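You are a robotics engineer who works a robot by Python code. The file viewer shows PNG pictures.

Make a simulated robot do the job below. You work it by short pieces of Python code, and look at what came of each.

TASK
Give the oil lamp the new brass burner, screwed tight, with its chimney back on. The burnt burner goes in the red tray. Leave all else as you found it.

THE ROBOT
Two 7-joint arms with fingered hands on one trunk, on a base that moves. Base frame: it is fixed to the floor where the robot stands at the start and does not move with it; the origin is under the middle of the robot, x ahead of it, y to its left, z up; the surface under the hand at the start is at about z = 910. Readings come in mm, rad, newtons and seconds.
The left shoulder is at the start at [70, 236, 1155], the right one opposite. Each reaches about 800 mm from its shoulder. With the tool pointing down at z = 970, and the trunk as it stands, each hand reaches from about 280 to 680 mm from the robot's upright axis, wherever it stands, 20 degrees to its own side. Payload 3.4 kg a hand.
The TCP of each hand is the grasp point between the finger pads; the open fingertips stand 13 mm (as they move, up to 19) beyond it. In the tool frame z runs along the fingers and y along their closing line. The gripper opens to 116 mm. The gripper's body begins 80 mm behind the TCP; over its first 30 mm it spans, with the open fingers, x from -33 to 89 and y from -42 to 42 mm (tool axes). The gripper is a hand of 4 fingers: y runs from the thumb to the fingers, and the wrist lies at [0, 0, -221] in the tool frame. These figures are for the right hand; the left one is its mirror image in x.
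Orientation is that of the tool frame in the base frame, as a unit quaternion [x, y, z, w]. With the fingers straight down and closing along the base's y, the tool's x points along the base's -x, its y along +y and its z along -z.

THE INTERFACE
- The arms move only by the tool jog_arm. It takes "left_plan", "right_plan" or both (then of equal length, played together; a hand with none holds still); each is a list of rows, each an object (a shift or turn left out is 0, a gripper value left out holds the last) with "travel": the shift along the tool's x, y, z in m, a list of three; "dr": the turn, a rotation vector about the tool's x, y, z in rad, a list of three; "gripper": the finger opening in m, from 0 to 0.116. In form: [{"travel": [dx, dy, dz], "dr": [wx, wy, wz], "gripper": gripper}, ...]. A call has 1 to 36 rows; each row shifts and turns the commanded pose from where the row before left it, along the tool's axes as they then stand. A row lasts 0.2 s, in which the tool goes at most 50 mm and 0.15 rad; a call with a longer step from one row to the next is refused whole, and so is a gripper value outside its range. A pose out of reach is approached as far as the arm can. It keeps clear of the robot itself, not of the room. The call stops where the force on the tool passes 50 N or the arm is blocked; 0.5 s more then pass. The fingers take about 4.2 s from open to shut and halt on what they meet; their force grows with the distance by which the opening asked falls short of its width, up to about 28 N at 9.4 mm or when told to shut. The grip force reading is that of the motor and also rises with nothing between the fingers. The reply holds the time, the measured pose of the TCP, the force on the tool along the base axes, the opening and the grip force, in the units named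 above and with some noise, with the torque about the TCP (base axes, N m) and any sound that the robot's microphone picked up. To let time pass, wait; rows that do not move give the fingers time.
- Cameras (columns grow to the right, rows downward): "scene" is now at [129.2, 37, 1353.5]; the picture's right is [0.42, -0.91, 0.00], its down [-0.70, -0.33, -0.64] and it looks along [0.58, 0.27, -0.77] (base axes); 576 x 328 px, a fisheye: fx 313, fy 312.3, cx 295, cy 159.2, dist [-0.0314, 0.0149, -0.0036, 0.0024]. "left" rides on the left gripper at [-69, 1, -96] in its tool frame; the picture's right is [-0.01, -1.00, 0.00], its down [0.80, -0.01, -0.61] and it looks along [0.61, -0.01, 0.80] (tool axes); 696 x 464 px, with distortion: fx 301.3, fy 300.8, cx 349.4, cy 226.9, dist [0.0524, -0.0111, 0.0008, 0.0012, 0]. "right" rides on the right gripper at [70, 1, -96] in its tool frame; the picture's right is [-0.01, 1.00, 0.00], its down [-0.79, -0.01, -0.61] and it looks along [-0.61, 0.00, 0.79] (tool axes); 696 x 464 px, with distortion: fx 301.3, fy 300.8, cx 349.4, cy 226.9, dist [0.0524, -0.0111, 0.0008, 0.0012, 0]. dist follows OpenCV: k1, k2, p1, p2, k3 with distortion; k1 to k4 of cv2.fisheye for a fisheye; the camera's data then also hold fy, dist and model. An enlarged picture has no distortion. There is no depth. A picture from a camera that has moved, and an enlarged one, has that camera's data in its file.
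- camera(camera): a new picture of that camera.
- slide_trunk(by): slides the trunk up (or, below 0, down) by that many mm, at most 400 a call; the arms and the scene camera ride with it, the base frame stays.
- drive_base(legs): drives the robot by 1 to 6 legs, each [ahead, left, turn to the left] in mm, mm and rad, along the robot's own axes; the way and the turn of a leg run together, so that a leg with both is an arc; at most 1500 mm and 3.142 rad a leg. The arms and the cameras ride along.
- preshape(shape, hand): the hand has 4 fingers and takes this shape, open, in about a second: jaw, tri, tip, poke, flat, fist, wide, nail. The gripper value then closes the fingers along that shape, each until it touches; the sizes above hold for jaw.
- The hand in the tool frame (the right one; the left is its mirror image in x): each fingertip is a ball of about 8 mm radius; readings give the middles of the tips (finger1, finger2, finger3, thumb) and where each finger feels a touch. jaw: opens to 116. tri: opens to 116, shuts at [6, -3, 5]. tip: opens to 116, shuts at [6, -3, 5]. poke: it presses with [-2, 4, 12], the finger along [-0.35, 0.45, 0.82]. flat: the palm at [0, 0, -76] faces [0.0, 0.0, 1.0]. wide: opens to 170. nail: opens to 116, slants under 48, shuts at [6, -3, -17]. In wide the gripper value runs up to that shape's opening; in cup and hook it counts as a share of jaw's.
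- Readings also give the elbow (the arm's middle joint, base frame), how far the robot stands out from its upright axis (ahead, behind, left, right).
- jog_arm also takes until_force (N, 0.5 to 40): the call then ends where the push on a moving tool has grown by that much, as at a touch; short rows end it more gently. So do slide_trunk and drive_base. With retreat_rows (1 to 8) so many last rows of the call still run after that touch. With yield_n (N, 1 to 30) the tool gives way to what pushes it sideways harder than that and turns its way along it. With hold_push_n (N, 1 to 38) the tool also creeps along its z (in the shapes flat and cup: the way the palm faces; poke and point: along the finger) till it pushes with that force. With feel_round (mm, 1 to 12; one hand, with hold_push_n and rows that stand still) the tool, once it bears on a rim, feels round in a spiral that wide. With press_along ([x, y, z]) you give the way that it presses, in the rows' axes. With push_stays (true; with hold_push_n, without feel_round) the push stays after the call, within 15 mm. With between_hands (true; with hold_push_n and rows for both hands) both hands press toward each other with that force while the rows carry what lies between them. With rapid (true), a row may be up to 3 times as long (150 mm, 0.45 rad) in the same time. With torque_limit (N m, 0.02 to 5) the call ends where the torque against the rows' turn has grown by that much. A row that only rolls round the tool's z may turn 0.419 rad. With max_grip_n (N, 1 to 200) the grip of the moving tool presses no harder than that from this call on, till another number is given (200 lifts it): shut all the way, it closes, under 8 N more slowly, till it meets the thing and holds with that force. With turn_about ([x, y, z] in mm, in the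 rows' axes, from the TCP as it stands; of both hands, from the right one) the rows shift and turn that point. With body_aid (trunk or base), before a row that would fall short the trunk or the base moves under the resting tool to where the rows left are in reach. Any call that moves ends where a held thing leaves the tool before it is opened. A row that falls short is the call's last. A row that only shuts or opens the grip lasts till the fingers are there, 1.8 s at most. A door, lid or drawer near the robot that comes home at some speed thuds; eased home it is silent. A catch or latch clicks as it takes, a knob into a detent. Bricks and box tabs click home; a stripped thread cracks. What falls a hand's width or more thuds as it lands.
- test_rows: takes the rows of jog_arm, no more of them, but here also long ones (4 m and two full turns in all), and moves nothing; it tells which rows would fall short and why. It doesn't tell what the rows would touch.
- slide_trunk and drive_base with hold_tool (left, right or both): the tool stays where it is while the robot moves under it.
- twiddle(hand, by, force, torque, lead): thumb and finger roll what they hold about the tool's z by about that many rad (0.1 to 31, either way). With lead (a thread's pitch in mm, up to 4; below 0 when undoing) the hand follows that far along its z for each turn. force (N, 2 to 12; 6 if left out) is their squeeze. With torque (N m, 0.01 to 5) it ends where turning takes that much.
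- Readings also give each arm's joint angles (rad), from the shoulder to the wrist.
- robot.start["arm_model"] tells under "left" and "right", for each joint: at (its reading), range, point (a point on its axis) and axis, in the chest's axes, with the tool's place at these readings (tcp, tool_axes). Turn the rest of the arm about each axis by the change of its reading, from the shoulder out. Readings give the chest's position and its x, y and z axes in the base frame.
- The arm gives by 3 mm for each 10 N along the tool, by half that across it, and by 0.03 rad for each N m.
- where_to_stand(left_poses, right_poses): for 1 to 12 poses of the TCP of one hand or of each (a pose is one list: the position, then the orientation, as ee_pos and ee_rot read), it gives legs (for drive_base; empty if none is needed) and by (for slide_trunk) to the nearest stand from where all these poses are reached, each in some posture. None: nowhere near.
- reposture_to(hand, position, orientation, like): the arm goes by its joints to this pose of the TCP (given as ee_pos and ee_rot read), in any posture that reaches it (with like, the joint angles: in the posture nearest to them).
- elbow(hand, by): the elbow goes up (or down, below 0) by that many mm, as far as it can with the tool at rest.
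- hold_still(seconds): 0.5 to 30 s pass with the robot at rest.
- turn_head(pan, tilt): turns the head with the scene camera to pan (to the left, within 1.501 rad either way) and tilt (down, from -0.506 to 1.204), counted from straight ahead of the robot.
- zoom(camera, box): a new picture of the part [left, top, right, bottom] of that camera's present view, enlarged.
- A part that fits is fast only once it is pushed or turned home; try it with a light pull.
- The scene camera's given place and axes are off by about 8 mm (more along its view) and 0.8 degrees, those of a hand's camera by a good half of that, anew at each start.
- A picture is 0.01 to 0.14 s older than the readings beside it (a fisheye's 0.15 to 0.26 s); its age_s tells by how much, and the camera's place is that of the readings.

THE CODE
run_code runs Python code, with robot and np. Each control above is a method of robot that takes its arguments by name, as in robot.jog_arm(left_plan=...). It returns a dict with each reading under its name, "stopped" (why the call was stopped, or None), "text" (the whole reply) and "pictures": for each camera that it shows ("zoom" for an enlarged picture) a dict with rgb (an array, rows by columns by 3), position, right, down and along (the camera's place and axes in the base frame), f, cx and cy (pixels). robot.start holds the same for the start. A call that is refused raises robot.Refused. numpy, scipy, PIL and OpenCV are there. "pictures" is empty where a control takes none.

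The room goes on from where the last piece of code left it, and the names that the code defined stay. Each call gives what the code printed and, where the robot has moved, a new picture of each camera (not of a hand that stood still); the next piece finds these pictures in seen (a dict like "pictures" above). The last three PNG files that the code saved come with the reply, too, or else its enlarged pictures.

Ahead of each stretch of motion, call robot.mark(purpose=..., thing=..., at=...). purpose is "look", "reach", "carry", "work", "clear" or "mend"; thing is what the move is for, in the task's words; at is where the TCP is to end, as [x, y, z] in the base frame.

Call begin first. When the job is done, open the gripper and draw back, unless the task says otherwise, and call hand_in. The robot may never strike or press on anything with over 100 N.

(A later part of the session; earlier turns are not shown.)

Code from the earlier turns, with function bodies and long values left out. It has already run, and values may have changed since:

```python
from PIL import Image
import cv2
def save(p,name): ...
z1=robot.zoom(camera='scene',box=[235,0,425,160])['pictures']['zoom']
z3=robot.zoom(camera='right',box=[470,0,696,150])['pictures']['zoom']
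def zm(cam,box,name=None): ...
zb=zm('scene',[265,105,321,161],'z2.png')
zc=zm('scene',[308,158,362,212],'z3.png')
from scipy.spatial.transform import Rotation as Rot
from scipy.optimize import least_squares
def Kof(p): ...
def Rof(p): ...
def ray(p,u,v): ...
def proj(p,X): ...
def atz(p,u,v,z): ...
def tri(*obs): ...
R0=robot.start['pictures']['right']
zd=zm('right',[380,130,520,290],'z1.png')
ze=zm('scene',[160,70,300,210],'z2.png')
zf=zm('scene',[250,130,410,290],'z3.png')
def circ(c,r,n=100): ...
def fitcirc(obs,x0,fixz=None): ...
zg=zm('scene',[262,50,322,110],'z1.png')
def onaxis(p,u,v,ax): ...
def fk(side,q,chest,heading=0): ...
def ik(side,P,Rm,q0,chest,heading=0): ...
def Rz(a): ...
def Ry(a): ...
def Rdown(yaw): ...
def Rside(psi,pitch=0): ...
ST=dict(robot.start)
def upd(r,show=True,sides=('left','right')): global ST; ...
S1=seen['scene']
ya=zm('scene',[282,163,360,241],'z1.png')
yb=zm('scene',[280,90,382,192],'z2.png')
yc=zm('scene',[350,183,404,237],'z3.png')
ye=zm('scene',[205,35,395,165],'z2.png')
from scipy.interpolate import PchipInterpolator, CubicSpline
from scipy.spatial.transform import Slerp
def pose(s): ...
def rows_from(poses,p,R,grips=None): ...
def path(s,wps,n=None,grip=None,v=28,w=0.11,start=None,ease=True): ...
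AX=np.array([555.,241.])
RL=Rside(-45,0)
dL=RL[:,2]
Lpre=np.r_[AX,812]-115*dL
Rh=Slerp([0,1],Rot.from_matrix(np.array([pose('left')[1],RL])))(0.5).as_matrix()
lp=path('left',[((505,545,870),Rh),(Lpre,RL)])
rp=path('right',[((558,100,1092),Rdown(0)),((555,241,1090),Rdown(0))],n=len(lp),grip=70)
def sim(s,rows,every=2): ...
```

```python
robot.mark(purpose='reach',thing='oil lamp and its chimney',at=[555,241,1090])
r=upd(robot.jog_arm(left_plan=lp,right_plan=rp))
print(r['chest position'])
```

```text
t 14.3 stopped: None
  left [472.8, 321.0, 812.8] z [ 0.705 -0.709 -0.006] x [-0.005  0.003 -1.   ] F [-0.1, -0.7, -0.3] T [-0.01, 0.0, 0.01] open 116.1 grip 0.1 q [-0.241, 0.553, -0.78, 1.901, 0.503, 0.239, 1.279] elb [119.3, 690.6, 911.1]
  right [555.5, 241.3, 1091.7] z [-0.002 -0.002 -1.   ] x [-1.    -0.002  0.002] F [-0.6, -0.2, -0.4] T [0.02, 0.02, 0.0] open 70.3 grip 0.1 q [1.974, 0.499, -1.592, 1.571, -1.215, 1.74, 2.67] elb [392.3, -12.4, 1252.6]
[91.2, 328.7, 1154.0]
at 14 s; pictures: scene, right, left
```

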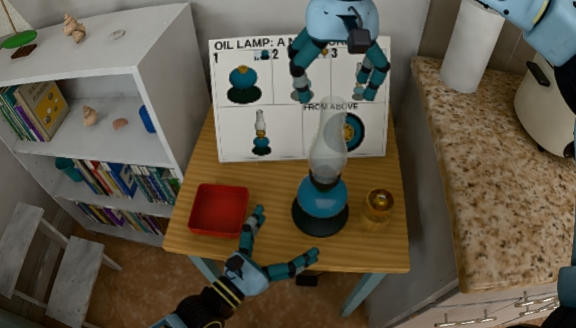

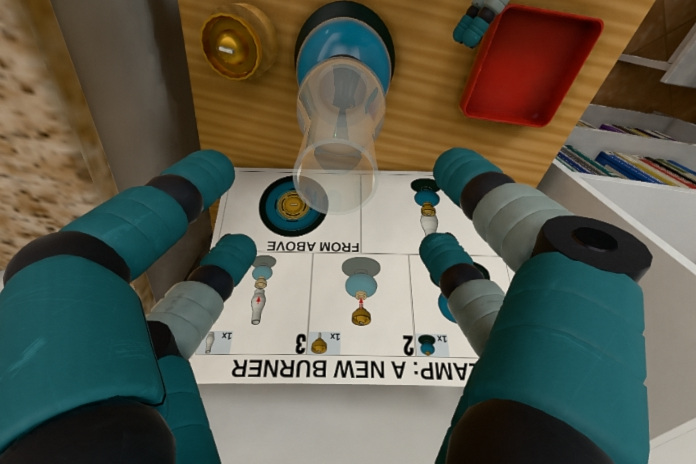

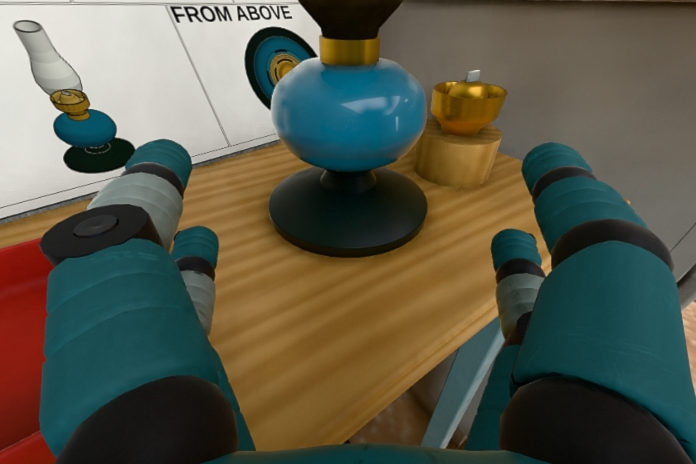

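```python
S2,R2,L2=seen['scene'],seen['right'],seen['left']
PL2,PR2=pose('left'),pose('right')
def tipsW(s):
    p,R=pose(s);return np.array(ST[s+'_fingertips'])@R.T+p
print('R tips',proj(R2,tipsW('right')),'L tips',proj(L2,tipsW('left')))
print(ST['right_fingertips'])
la=zm('left',[240,0,540,270],'z1.png')
ra=zm('right',[190,0,520,220],'z2.png')
lb=zm('left',[385,60,535,195],'z3.png')
```

```text
R tips [[464.371 166.999]
 [447.224 248.367]
 [256.149 248.458]
 [232.378 170.075]] L tips [[166.819 168.258]
 [199.811 248.795]
 [499.151 250.953]
 [531.43  171.632]]
[[19.0, 41.3, 5.1], [-19.1, 41.9, 3.9], [-19.1, -41.8, 5.0], [19.0, -42.7, 4.8]]
at 14 s; pictures: z1.png, z2.png, z3.png
```

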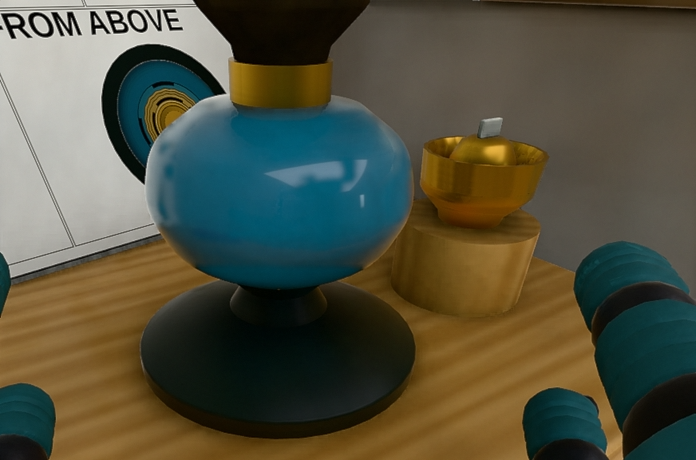

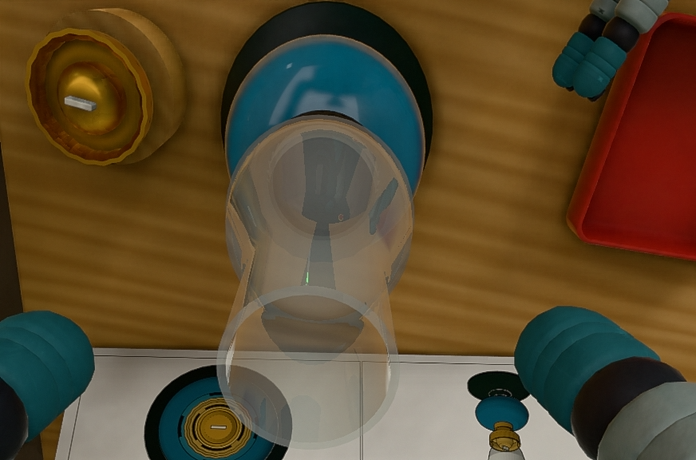

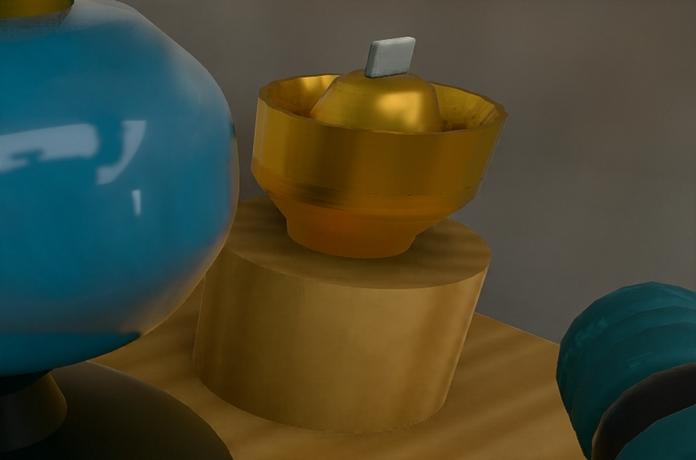

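```python
CAM={'scene':np.zeros(6),'left':np.zeros(6),'right':np.zeros(6)}
def cor(p,cam,c=None):
    c=CAM[cam] if c is None else c
    q={k:v for k,v in p.items()};R=Rof(p);U,_,Vt=np.linalg.svd(R);R=U@Vt
    q['position']=np.array(p['position'])+R@c[:3];R=R@Rot.from_rotvec(c[3:]).as_matrix()
    q['right'],q['down'],q['along']=R.T;return q
PTS={'wick':([530,121,822],[('scene',zc,309,202),('scene',yc,319,185),('right',z3,267,110),('right',ra,79,104),('left',lb,394,39)]),
 'cBR':([705,52,733],[('scene',z1,404,521),('scene',ye,529,461),('right',zd,299,96)]),
 'cBL':([713,476,733],[('scene',z1,43,397),('scene',ye,60,478)]),
 'cTR':([860,48,1000],[('scene',z1,521,200),('scene',ye,561,99),('right',R0,458,387)]),
 'cTL':([865,474,1000],[('scene',z1,91,103),('scene',ye,16,113)])}
CIR={'top':[('scene',zg,[(209,160),(230,131),(290,117),(350,130),(374,160),(352,193),(290,206),(232,192)]),('scene',yb,[(221,90),(245,57),(295,45),(350,59),(378,100)]),('right',ra,[(218,360),(235,315),(270,292),(310,285),(355,298),(387,330),(399,375),(380,418),(345,441),(305,447),(260,434),(228,402)])],
 'base':[('scene',zf,[(68,135),(75,165),(100,190),(145,203),(190,196),(222,168),(236,130),(225,100),(78,103)]),('scene',ya,[(78,340),(90,280),(100,425),(160,492),(280,528),(380,505),(450,445),(483,360),(470,295)]),('right',z3,[(264,210),(272,265),(300,305),(350,325),(400,322)]),('left',la,[(140,345),(152,317),(195,291),(160,386),(215,414),(275,422),(340,413),(395,387),(415,348),(400,314),(360,289)])],
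 'rim':[('scene',zc,[(208,230),(222,190),(255,163),(300,156),(350,168),(385,197),(402,240),(388,278),(340,307),(300,309),(250,294),(220,265)]),('scene',yc,[(204,200),(220,157),(260,132),(300,126),(360,143),(400,182),(414,230),(395,276),(340,301),(280,296),(225,255)]),('right',z3,[(150,140),(158,100),(185,50),(220,17),(325,10),(344,50),(335,105),(310,152),(262,195),(215,208),(170,190)]),('right',ra,[(26,80),(35,50),(65,34),(105,43),(135,75),(148,115),(135,150),(100,166),(60,150),(35,118)]),('left',lb,[(258,93),(300,76),(300,117),(380,133),(460,133),(508,113),(470,91)])]}
TIPS=[('right',R2,PR2,[(460,173),(440,253),(238,253),(208,175)],np.array(ST['right_fingertips'])),
 ('right',R0,(np.array(robot.start['right_ee_pos']),Rot.from_quat(robot.start['right_ee_rot']).as_matrix()),[(530,175),(497,255),(180,255),(140,178)],np.array(robot.start['right_fingertips'])),
 ('left',L2,PL2,[(161,168),(196,248),(514,250),(553,172)],np.array(ST['left_fingertips']))]
names=list(PTS)
def bres(x):
    C={'scene':x[0:6],'left':x[6:12],'right':x[12:18]};o=[]
    o+=list(x[0:6]/[4,4,7,.009,.009,.009]);o+=list(x[6:12]/[2.5,2.5,4,.005,.005,.005]);o+=list(x[12:18]/[2.5,2.5,4,.005,.005,.005])
    ax,ay,zt,rt,zb_,rb,nx,ny,nz,nr,tz,ty=x[18:30]
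    for i,n in enumerate(names):
        X=x[30+3*i:33+3*i]
        for cam,p,u,v in PTS[n][1]:
            oo,d=ray(cor(p,cam,C[cam]),u,v);o+=list(np.cross(X-oo,d)/(1.2 if n=='wick' else 2))
    for n,(cx,cy,cz,cr) in {'top':(ax,ay,zt,rt),'base':(ax,ay,zb_,rb),'rim':(nx,ny,nz,nr)}.items():
        for cam,p,pts in CIR[n]:
            q=cor(p,cam,C[cam])
            for u,v in pts:
                oo,d=ray(q,u,v);X=oo+d*(cz-oo[2])/d[2];e=X[:2]-[cx,cy];rr=np.linalg.norm(e);e=e/rr
                g=np.sqrt(1+(e@d[:2]/d[2])**2)
                o.append((rr-cr)/g/1.5)
    for cam,p,(P,R),px,tp in TIPS:
        q=cor(p,cam,C[cam])
        for (u,v),t in zip(px,tp):
            X=P+R@(t+[0,np.sign(t[1])*ty,tz]);oo,d=ray(q,u,v);o+=list(np.cross(X-oo,d)/1.0)
    o+=[tz/4,ty/3]
    return np.array(o)
x0=np.r_[np.zeros(18),555,241,1050,20.5,740,65,530,121,808,30,0,0,np.concatenate([PTS[n][0] for n in names])]
s=least_squares(bres,x0,x_scale='jac');x=s.x
sd=np.sqrt(np.diag(np.linalg.inv(s.jac.T@s.jac)))
CAM={'scene':x[0:6],'left':x[6:12],'right':x[12:18]}
print(CAM);print(x[18:30],sd[18:30]);print(x[30:].reshape(-1,3),s.cost,len(s.fun),np.abs(s.fun).max())
AX=x[18:20].copy();NB=x[24:27].copy()
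q=cor(la,'left')
for nm,pts in [('font',[(146,180),(414,180)]),('collar top',[(229,59),(333,61)]),('collar bot',[(231,99),(331,101)]),('neck',[(231,45),(332,46)]),('cone',[(195,0),(369,0)])]: print(nm,[onaxis(q,u,v,AX) for u,v in pts])
def front(p,u,v,ax,r):
    o,d=ray(p,u,v);e=o[:2]-ax[:2];a=d[:2]@d[:2];b=2*e@d[:2];c=e@e-r*r
    t=(-b-np.sqrt(b*b-4*a*c))/(2*a);return round(float((o+t*d)[2]),1)
print('base bottom',front(q,275,437,AX,65),'collar top',front(q,280,65,AX,17.5),'collar bot',front(q,280,109,AX,17.5))
q=cor(lb,'left')
for nm,pts in [('rim',[(258,93),(508,113)]),('gal bot',[(251,165),(479,187)]),('neck',[(287,230),(412,243)]),('holder',[(491,255)])]: print(nm,[onaxis(q,u,v,NB) for u,v in pts])
print('holder bottom',front(q,340,432,NB,36),'top',front(q,370,289,NB,36),'neck bot',front(q,360,258,NB,17),'gal bot',front(q,385,208,NB,29),'rim',front(q,400,134,NB,30))
```

```text
{'scene': array([ 0.615, -1.667,  5.352,  0.006,  0.001,  0.001]), 'left': array([-2.219,  0.554,  2.635,  0.001,  0.002,  0.001]), 'right': array([ 5.258, -2.049,  2.235,  0.001,  0.001, -0.001])}
[ 556.487  239.83  1054.392   20.301  750.484   63.333  531.036  121.955  816.424   29.333   -0.899    2.074] [0.897 0.638 1.693 0.382 1.133 0.374 0.85  0.765 1.088 0.249 0.989 0.708]
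[[ 530.745  122.147  830.511]
 [ 696.63    53.01   749.442]
 [ 713.544  472.285  743.34 ]
 [ 847.203   48.656 1006.817]
 [ 854.858  464.472 1009.668]] 17.47083303863995 211 2.103366169971458
font [(823.3, 50.8), (824.2, -50.5)]
collar top [(860.4, 17.8), (860.1, -17.7)]
collar bot [(848.3, 17.7), (848.0, -17.8)]
neck [(864.4, 17.0), (864.4, -17.1)]
cone [(876.5, 27.8), (877.0, -28.0)]
base bottom 744.6 collar top 860.5 collar bot 848.0
rim [(816.3, 29.8), (817.0, -29.4)]
gal bot [(798.6, 28.6), (799.4, -27.9)]
neck [(782.2, 16.3), (782.9, -16.0)]
holder [(783.6, -35.4)]
holder bottom 742.7 top 782.3 neck bot 782.8 gal bot 799.5 rim 816.5
at 14 s; pictures: none, as the robot has not moved
```

```python
q=cor(la,'left')
sil=[(146,185),(152,145),(178,116),(215,96),(350,98),(385,122),(407,152),(414,185),(405,222),(380,256),(340,280),(278,289),(215,279),(175,250),(153,220)]
def fr(x):
    o=[]
    for u,v in sil:
        oo,d=ray(q,u,v);sc=np.array([1/x[1],1/x[1],1/x[2]]);a=(oo-np.r_[AX,x[0]])*sc;b=d*sc
        o.append((np.linalg.norm(np.cross(a,b))/np.linalg.norm(b)-1)*45)
    return o
s=least_squares(fr,[815,50,35]);print(s.x,np.round(s.fun,1));ZF=float(s.x[0]);ZT=743
assert 808<ZF<825
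Lg=np.r_[AX,ZF]-3*dL
lp=path('left',[(Lg-55*dL,RL),(Lg,RL)],n=9)
rp=path('right',[(np.r_[AX,1070],Rdown(0)),(np.r_[AX,1036],Rdown(0))],n=9)
robot.mark(purpose='reach',thing='oil lamp and its chimney',at=[float(AX[0]),float(AX[1]),1036])
r=upd(robot.jog_arm(left_plan=lp,right_plan=rp))
```

```text
[817.226  51.592  35.609] [-0.2  1.1  0.5 -0.4 -0.2 -0.2 -0.1 -0.3 -0.6 -0.1  0.2 -0.4  0.8 -0.2 -0. ]
t 16.9 stopped: None
  left [555.1, 241.4, 817.4] z [ 0.706 -0.708  0.006] x [ 0.004 -0.005 -1.   ] F [0.0, 0.0, 0.3] T [-0.01, 0.01, 0.01] open 116.1 grip 0.0 q [0.049, 0.257, -0.85, 1.597, 0.503, 0.147, 1.278] elb [191.8, 612.6, 883.0]
  right [556.3, 240.3, 1035.8] z [-0.002 -0.    -1.   ] x [-1.    -0.002  0.002] F [0.1, 0.2, 0.6] T [0.0, 0.0, -0.01] open 70.3 grip 0.1 q [1.888, 0.534, -1.644, 1.658, -1.292, 1.637, 2.697] elb [400.5, -22.9, 1229.0]
at 17 s; pictures: scene, right, left
```

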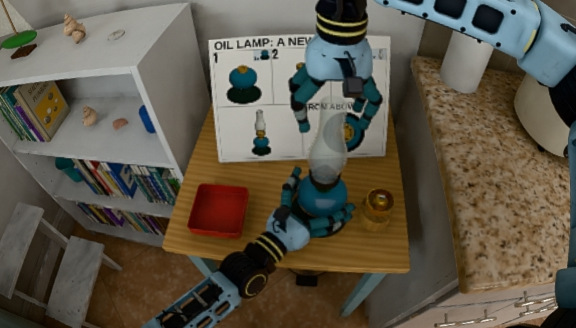

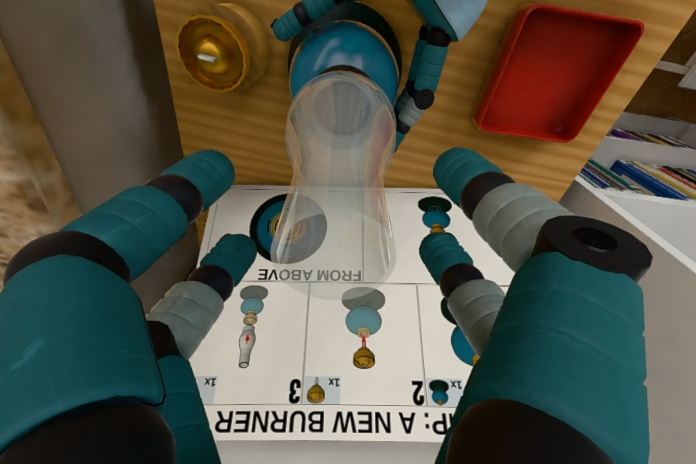

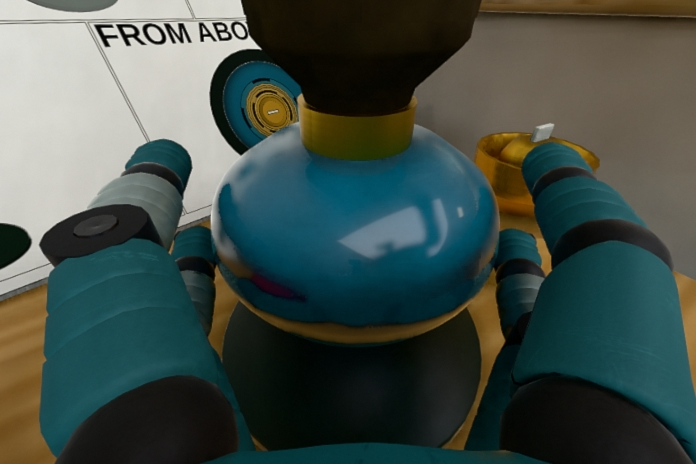

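```python
def overlay(p,cam,rings,name,sc=1,pts=()):
    q=cor(p,cam);im=cv2.resize(p['rgb'].copy(),None,fx=sc,fy=sc,interpolation=cv2.INTER_CUBIC)
    for c,r in rings:
        X=circ(c,r,48);ok=((X-q['position'])@q['along'])>5
        for u,v in proj(q,X)[ok]:
            if abs(u)<5000 and abs(v)<5000: cv2.circle(im,(int(round((u+.5)*sc)),int(round((v+.5)*sc))),1,(255,0,255),-1)
    for X in pts:
        u,v=proj(q,X)[0];cv2.circle(im,(int((u+.5)*sc),int((v+.5)*sc)),2,(0,255,0),-1)
    Image.fromarray(im).save(name)
robot.mark(purpose='reach',thing='oil lamp',at=[float(a) for a in Lg])
r=upd(robot.jog_arm(left_plan=[{'gripper':0.06},{},{}],max_grip_n=22))
print(r['text'])
R3=robot.camera(camera='right')['pictures']['right'];L3=robot.camera(camera='left')['pictures']['left']
overlay(R3,'right',[(np.r_[AX,1054.4],20.4),(NB,29.6)],'z1.png',2)
overlay(L3,'left',[(np.r_[AX,860.5],17.7),(np.r_[AX,848],17.7),(np.r_[AX,877.5],28.4),(NB,29.6)],'z2.png',2)
```

```text
t 18.5 stopped: None
  left [553.8, 241.7, 817.1] z [ 0.704 -0.71   0.005] x [ 0.003 -0.004 -1.   ] F [2.6, -0.5, 1.0] T [0.04, -0.01, -0.07] open 84.0 grip 22.4 q [0.049, 0.26, -0.85, 1.6, 0.504, 0.145, 1.278] elb [191.6, 614.9, 884.2]
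  right [556.5, 240.4, 1035.8] z [-0.002 -0.    -1.   ] x [-1.    -0.002  0.002] F [-0.6, 0.0, -0.6] T [-0.02, -0.03, 0.04] open 70.3 grip 0.0 q [1.888, 0.534, -1.644, 1.66, -1.292, 1.637, 2.697] elb [400.5, -22.9, 1229.0]
time_s: 18.5
left_ee_pos: [553.8, 241.7, 817.1]
left_ee_rot: [0.271, 0.651, -0.273, 0.654]
left_ft_force: [2.6, -0.5, 1.0]
left_mean force: [1.16, -0.14, 0.74]
left_torque: [0.04, -0.01, -0.07]
left_opening: 84.0
left_grip_force: 22.4
left_shape: jaw
left_fingertips: [[-18.5, 50.5, 5.2], [18.7, 50.7, 5.1], [20.0, -51.2, 5.5], [-19.9, -46.5, 5.2]]
left_touch: [[-14.7, 48.0, 1.6], [15.8, 46.3, 4.5], [15.6, -46.0, 2.5], [-16.3, -44.4, 5.4]]
left_joint angles: [0.049, 0.26, -0.85, 1.6, 0.504, 0.145, 1.278]
left_elbow: [191.6, 614.9, 884.2]
right_ee_pos: [556.5, 240.4, 1035.8]
right_ee_rot: [-0.001, 1.0, 0.0, -0.001]
right_ft_force: [-0.6, 0.0, -0.6]
right_mean force: [0.06, 0.09, 0.02]
right_torque: [-0.02, -0.03, 0.04]
right_opening: 70.3
right_grip_force: 0.0
right_shape: jaw
right_fingertips: [[19.0, 41.3, 5.1], [-19.1, 41.9, 3.9], [-19.1, -41.8, 5.0], [19.0, -42.7, 4.8]]
right_joint angles: [1.888, 0.534, -1.644, 1.66, -1.292, 1.637, 2.697]
right_elbow: [400.5, -22.9, 1229.0]
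left joints allow a turn about the tool's z of: [5.236, -2.269]
trunk travel left (down, up): [-661.0, 279.0]
robot x, y, heading: [91.7, 328.6, 0.0]
stands out: [516.0, 263.0, 357.0, 415.0]
chest position: [92.6, 328.9, 1153.8]
chest axes: [[1.0, 0.0017, -0.0026], [-0.0017, 1.0, 0.0003], [0.0026, -0.0003, 1.0]]
head pan, tilt: [-0.08, 0.902]
at 19 s; pictures: scene, left, z1.png, z2.png
```

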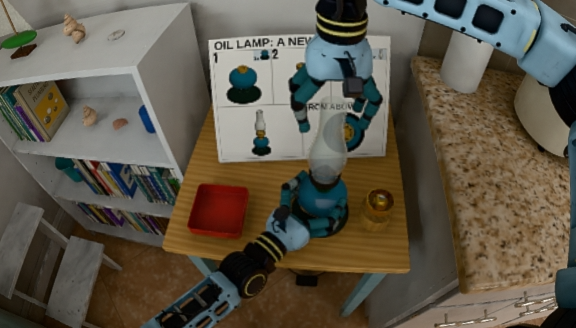

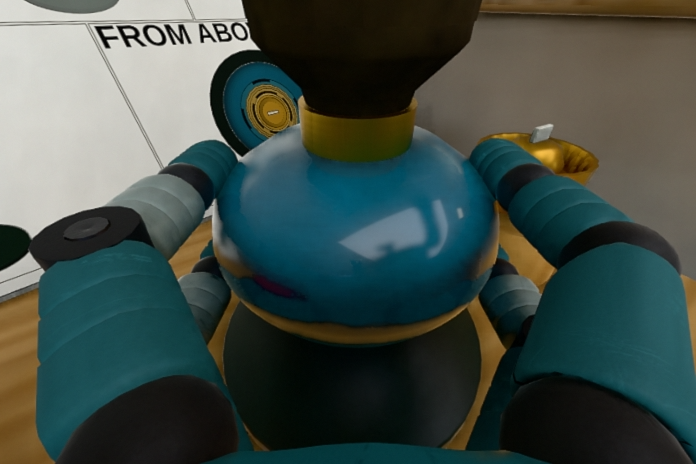

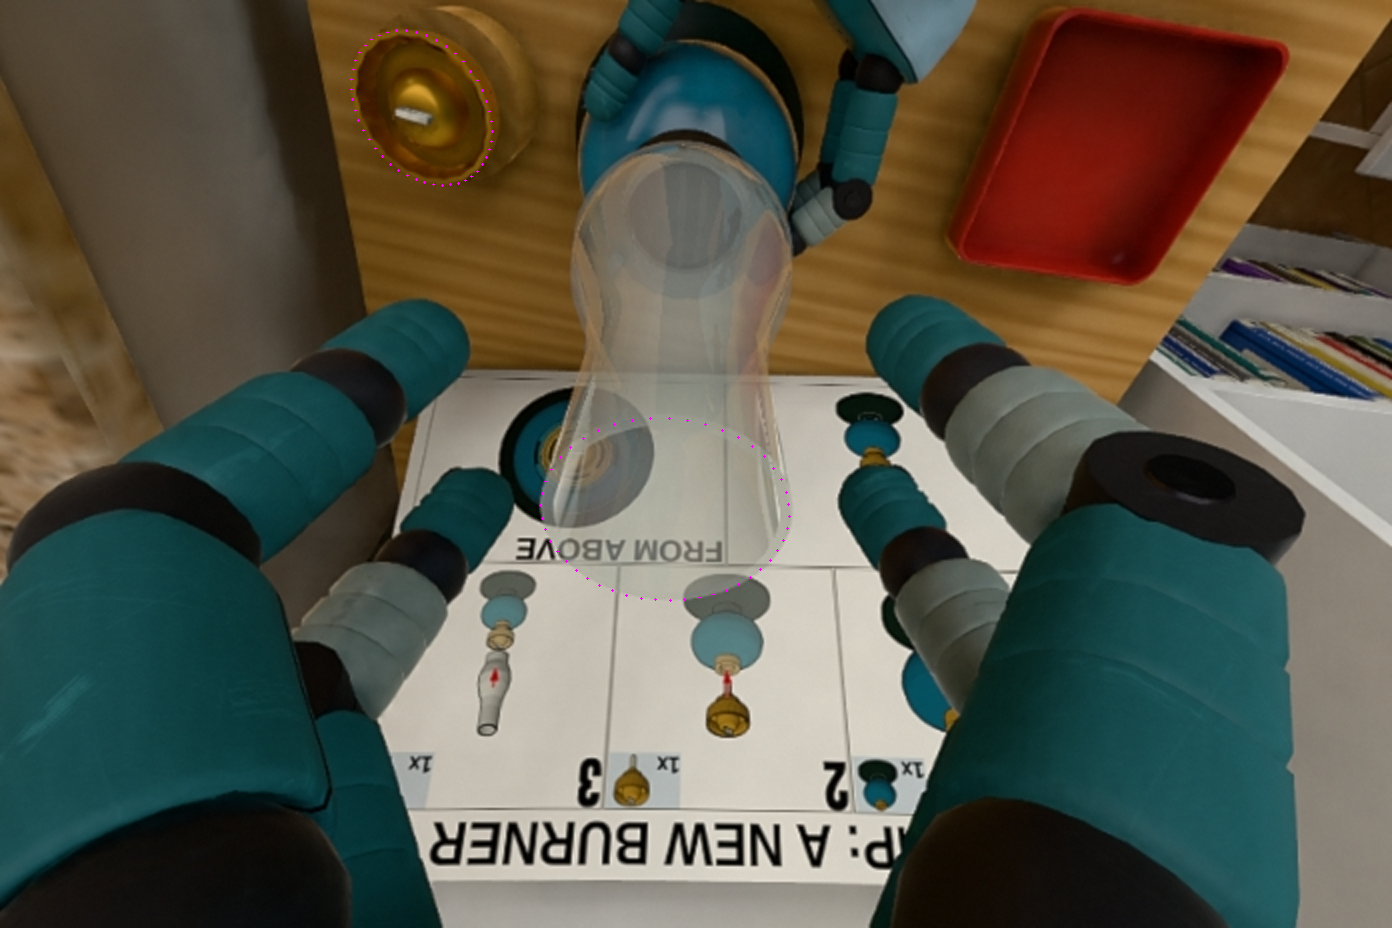

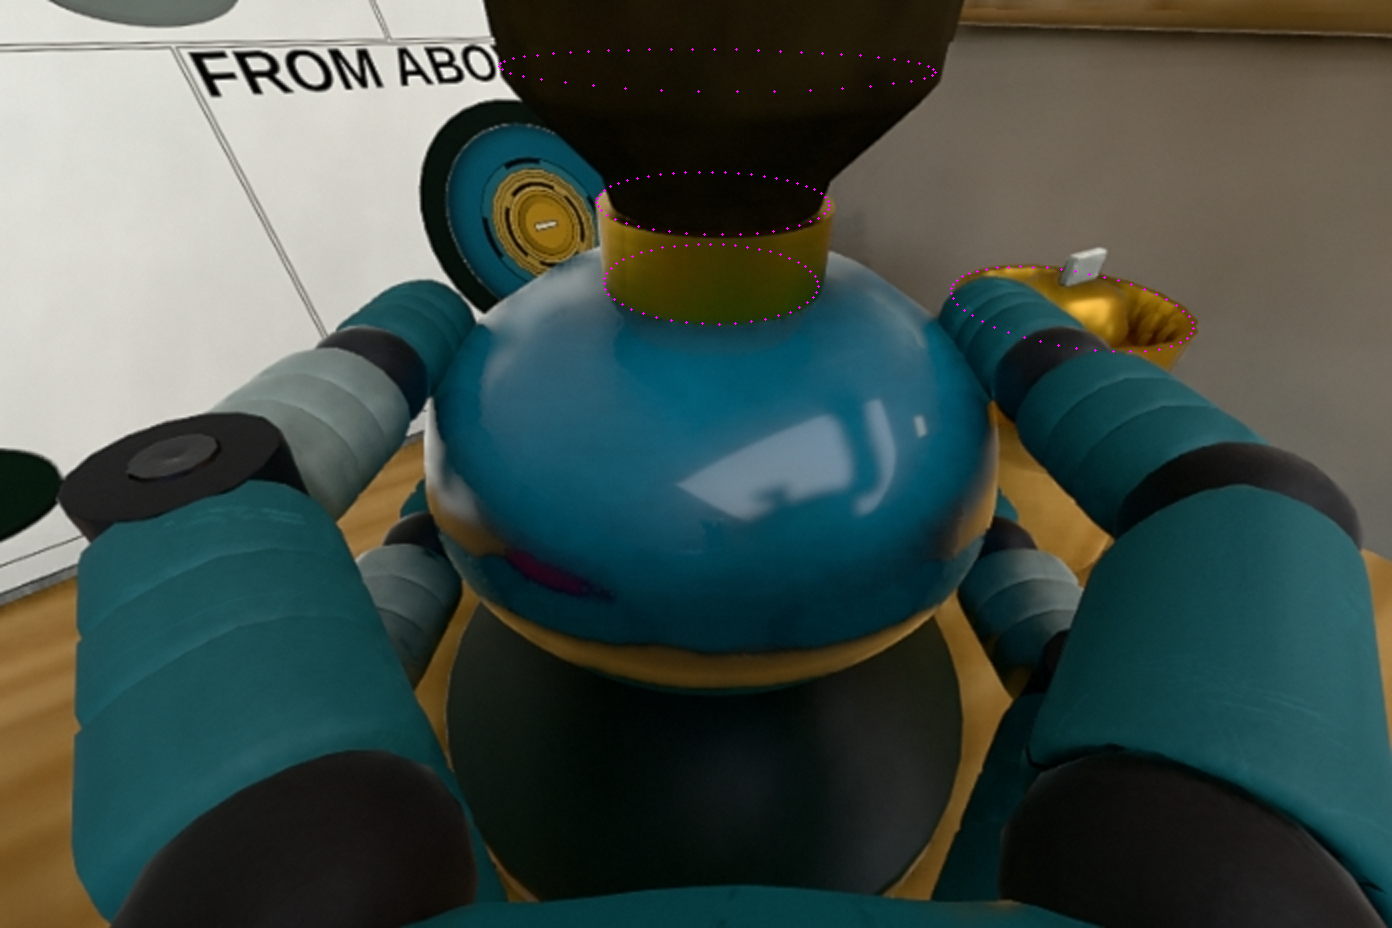

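```python
ref_collar=zm('left',[230,0,490,173],'z1.png')
ref_scene=zm('scene',[290,150,350,210],'z2.png')
robot.mark(purpose='reach',thing='chimney',at=[float(AX[0]),float(AX[1]),1036])
r=upd(robot.jog_arm(right_plan=[{'gripper':0.0},{},{}],max_grip_n=10))
print(r['right_fingertips'],r.get('right_touch'),r.get('right_mean force'))
```

```text
t 21.8 stopped: None
  left [553.7, 241.7, 817.1] z [ 0.704 -0.71   0.005] x [ 0.003 -0.004 -1.   ] F [2.5, -0.2, 1.3] T [0.02, -0.01, -0.05] open 84.0 grip 21.8 q [0.049, 0.26, -0.85, 1.602, 0.504, 0.145, 1.278] elb [191.6, 614.9, 884.2]
  right [556.5, 240.4, 1035.5] z [-0.002 -0.    -1.   ] x [-1.    -0.002  0.002] F [0.0, -0.4, -0.1] T [-0.01, -0.03, -0.01] open 20.0 grip 6.9 q [1.888, 0.534, -1.644, 1.66, -1.292, 1.637, 2.697] elb [398.2, -20.6, 1230.6]
[[18.7, 17.2, 4.5], [-19.0, 19.2, 5.0], [-18.3, -19.2, 4.9], [18.4, -15.8, 4.3]] [[15.1, 12.9, 4.3], [-14.3, 16.2, 4.5], [-15.2, -14.6, 4.3], [13.9, -12.0, 4.5]] [-0.17, 0.06, -0.04]
at 22 s; pictures: scene, right, left, z1.png, z2.png
```

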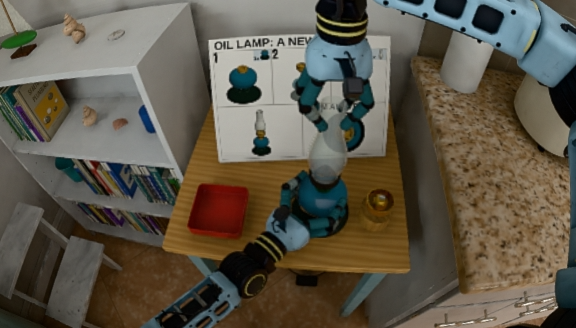

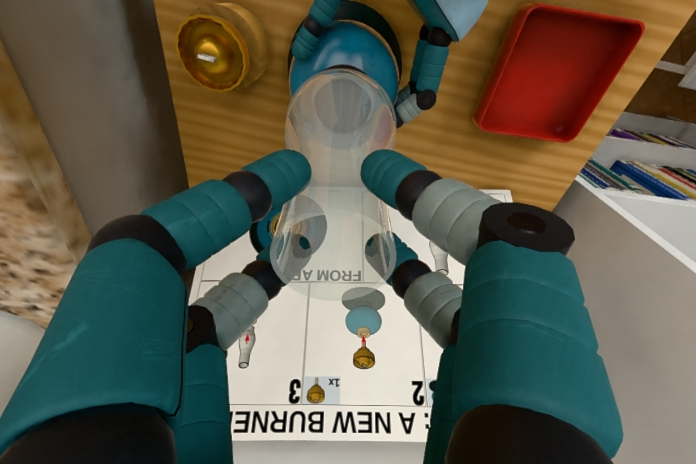

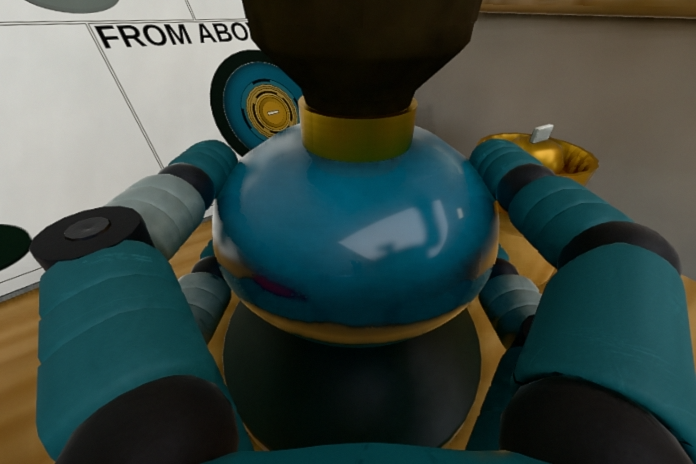

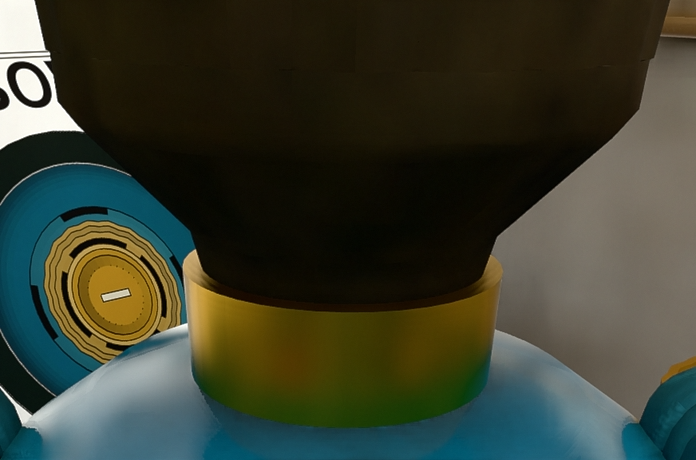

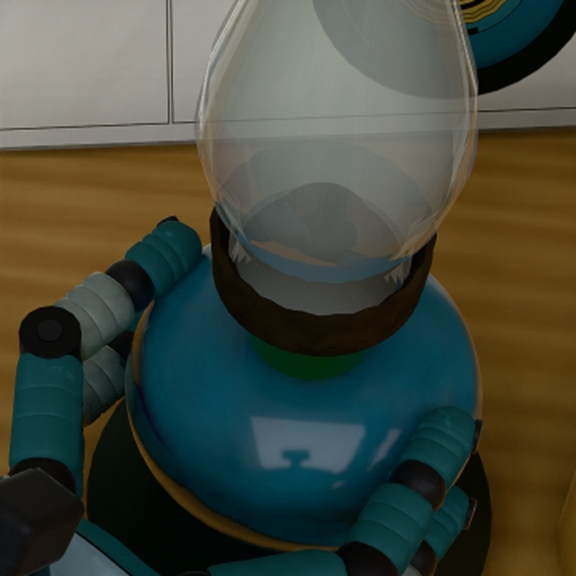

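```python
CH_SEAT=pose('right');R_chgrip=seen['right']
robot.mark(purpose='carry',thing='chimney',at=[float(AX[0]),float(AX[1]),1083])
r=upd(robot.jog_arm(right_plan=[{'travel':[0,0,-d/1000]} for d in (1.5,2.5,4,5,5,5,5,5,5,5,4)],until_force=5))
print(r['right_fingertips'],r.get('right_touch'),[ (k,r[k]) for k in r if 'sound' in k])
zm('scene',[285,105,375,195],'z1.png');
```

```text
t 24.6 stopped: None
  left [553.7, 241.7, 817.3] z [ 0.704 -0.71   0.005] x [ 0.    -0.006 -1.   ] F [2.4, 0.2, 2.8] T [-0.04, 0.05, -0.08] open 84.2 grip 22.0 q [0.049, 0.26, -0.85, 1.602, 0.504, 0.145, 1.279] elb [191.6, 614.9, 884.2]
  right [555.8, 238.2, 1083.2] z [-0.002 -0.    -1.   ] x [-1.    -0.002  0.002] F [-0.4, -1.5, -1.5] T [-0.01, 0.01, 0.01] open 18.8 grip 10.3 q [1.957, 0.511, -1.593, 1.59, -1.23, 1.73, 2.672] elb [396.6, -15.6, 1246.5]
[[18.7, 16.2, 4.1], [-19.0, 18.7, 3.7], [-19.2, -18.1, 4.0], [19.2, -14.9, 4.6]] [[15.0, 12.3, 5.2], [-14.9, 14.8, 5.1], [-15.4, -13.7, 4.7], [15.3, -11.7, 3.5]] []
at 25 s; pictures: scene, right, left, z1.png
```

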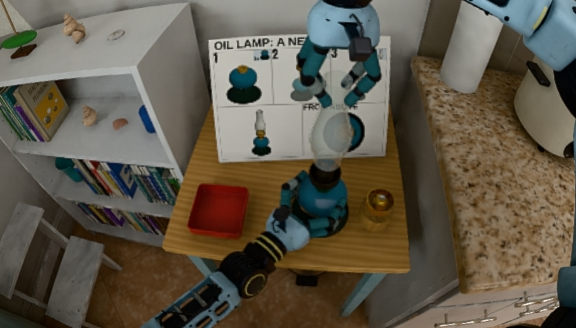

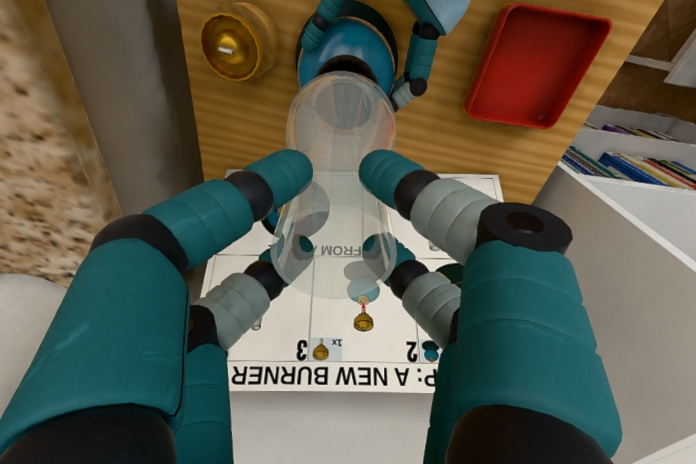

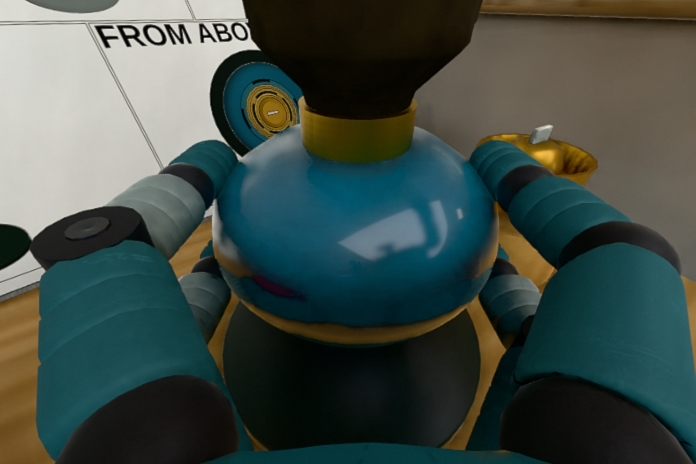

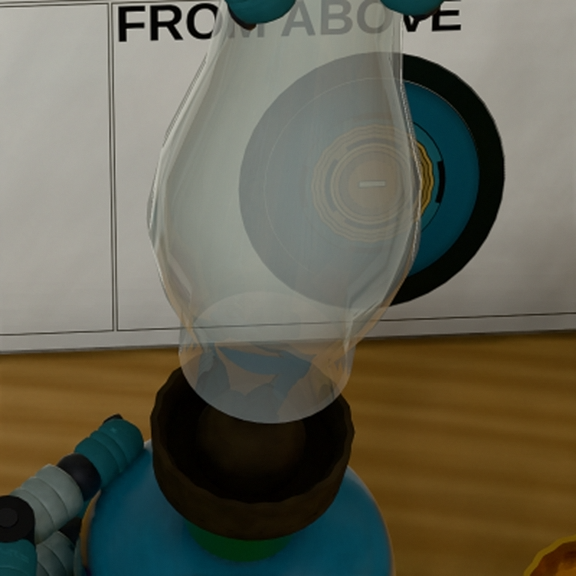

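```python
zz=zm('scene',[285,105,375,195]);q=cor(zz,'scene')
pts=[(179,352),(187,385),(220,412),(270,423),(315,413),(345,390),(353,362)]
for z in (922,927,932): print(z,fitcirc([(q,pts)],[556,240,z,25],fixz=z))
print('counter',[atz(cor(S1,'scene'),u,v,910) for u,v in [(459,285),(447,180),(432,115)]],'table',[atz(cor(S1,'scene'),u,v,743) for u,v in [(409,268),(400,160)]])
PARK=np.array([652,155.])
rp=path('right',[((612,190,1072),Rdown(0)),((648,158,995),Rdown(0)),(np.r_[PARK,945],Rdown(0)),(np.r_[PARK,909],Rdown(0))],v=20)
robot.mark(purpose='carry',thing='chimney',at=[652,155,899])
r=upd(robot.jog_arm(right_plan=rp),sides=('right',))
zm('scene',[315,110,405,200],'z1.png');
```

```text
922 (array([560.915, 238.201, 922.237,  24.538]), np.float64(0.4867197680945381))
927 (array([ 557.023,  239.18 , -180.492,   24.25 ]), np.float64(0.4810003267355576))
932 (array([553.13 , 240.159, 923.413,  23.962]), np.float64(0.47527915669998677))
counter [array([308.693,  60.946, 910.   ]), array([505.752,  16.503, 910.   ]), array([678.538, -18.273, 910.   ])] table [array([400.791,  69.146, 743.   ]), array([686.151,  14.201, 743.   ])]
t 28.3 stopped: None
  right [653.1, 154.5, 908.7] z [ 0.004 -0.002 -1.   ] x [-1.     0.006 -0.004] F [1.0, 0.2, -1.4] T [0.01, 0.01, 0.01] open 19.0 grip 9.9 q [1.653, 0.555, -1.773, 1.307, -1.466, 1.433, 2.32] elb [408.7, -27.5, 1168.6]
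at 28 s; pictures: scene, right, z1.png
```

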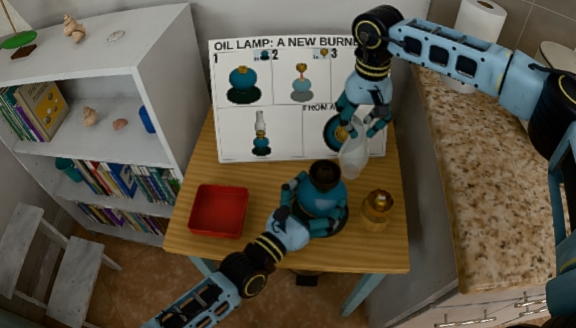

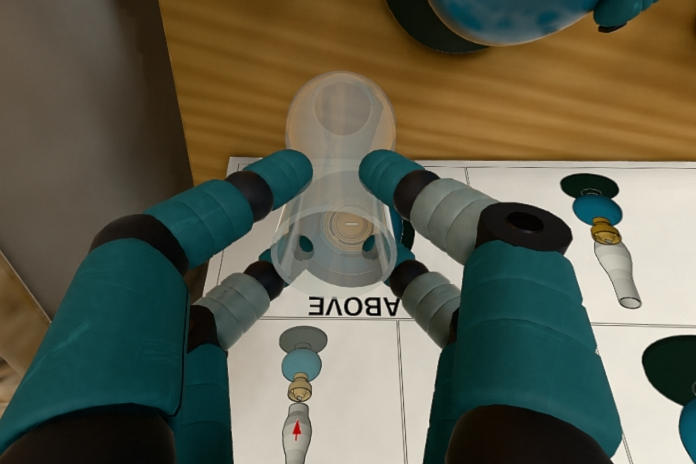

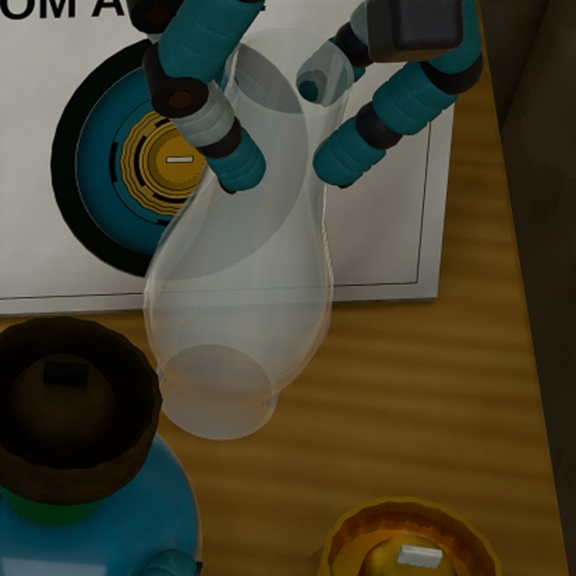

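```python
r=upd(robot.jog_arm(right_plan=[{'travel':[0,0,d/1000]} for d in (3,2.5,1.5,1.2,1.2,1.2,1.2,1.2,1.2,1.2)],until_force=2.5),sides=('right',))
zm('scene',[315,110,405,200],'z1.png');
```

```text
t 30.8 stopped: stopped in row 10 (right hand): the force on the tool changed by as much as was asked; the commanded pose now lies on the row's line, as far along as the tool got
  right [652.4, 155.5, 896.3] z [ 0.004 -0.002 -1.   ] x [-1.     0.006 -0.004] F [0.1, -0.2, 0.2] T [-0.01, 0.04, -0.01] open 19.0 grip 9.7 q [1.632, 0.552, -1.778, 1.306, -1.477, 1.412, 2.321] elb [406.1, -25.2, 1162.8]
at 31 s; pictures: scene, right, left, z1.png
```

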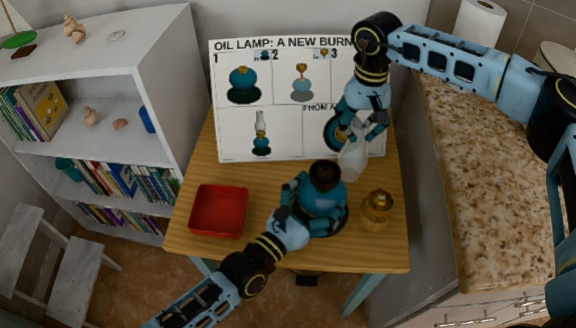

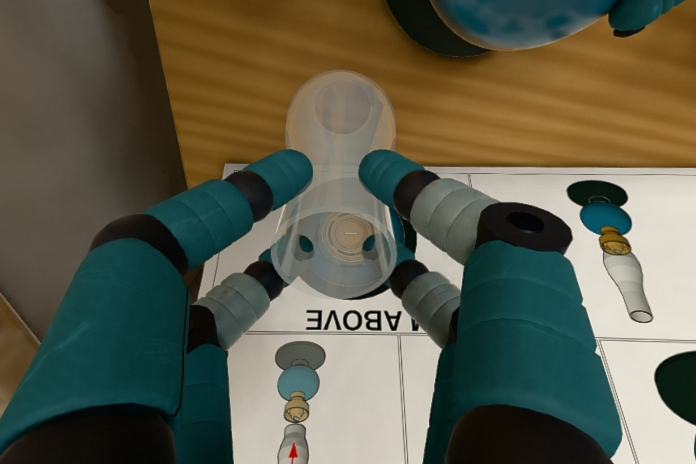

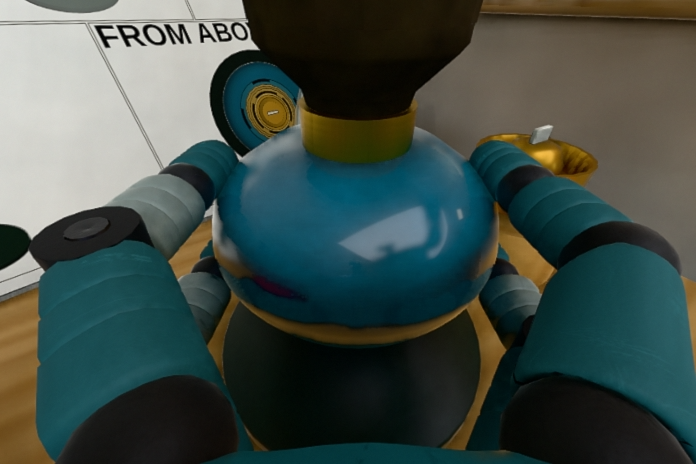

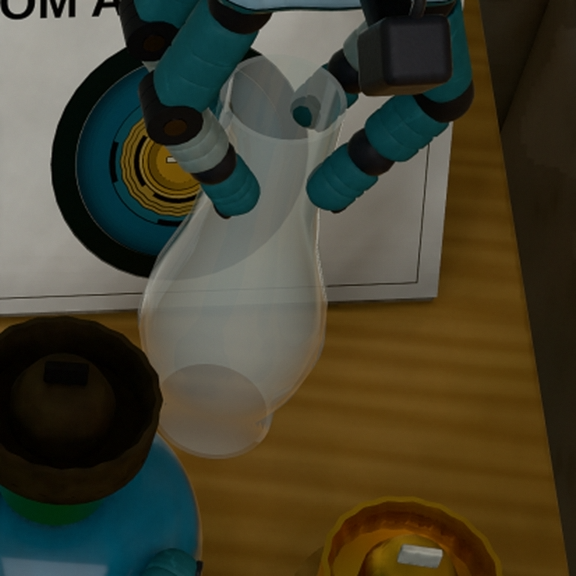

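```python
CH_PARK=pose('right')
robot.mark(purpose='clear',thing='chimney',at=[652,155,945])
r=upd(robot.jog_arm(right_plan=[{'gripper':0.062}]),False)
p,_=pose('right')
rp=path('right',[((p[0],p[1],938),Rdown(0)),((605,198,955),Rdown(0)),(np.r_[AX,935],Rdown(0)),(np.r_[AX,912],Rdown(0))],v=18,grip=74)
robot.mark(purpose='reach',thing='burnt burner',at=[float(AX[0]),float(AX[1]),890])
r=upd(robot.jog_arm(right_plan=rp),sides=('right',))
rb=zm('right',[220,90,460,290])
overlay(rb,'right',[(np.r_[AX,894.5],29.6)],'z1.png',2,pts=[np.r_[AX,908.5]])
```

```text
t 35.7 stopped: None
  right [555.3, 239.3, 913.0] z [-0.004  0.006 -1.   ] x [-1.    -0.     0.004] F [-0.7, 0.5, 1.1] T [-0.01, -0.01, 0.01] open 74.0 grip 0.1 q [1.679, 0.557, -1.756, 1.73, -1.497, 1.424, 2.731] elb [407.2, -28.1, 1180.0]
at 36 s; pictures: scene, right, z1.png
```

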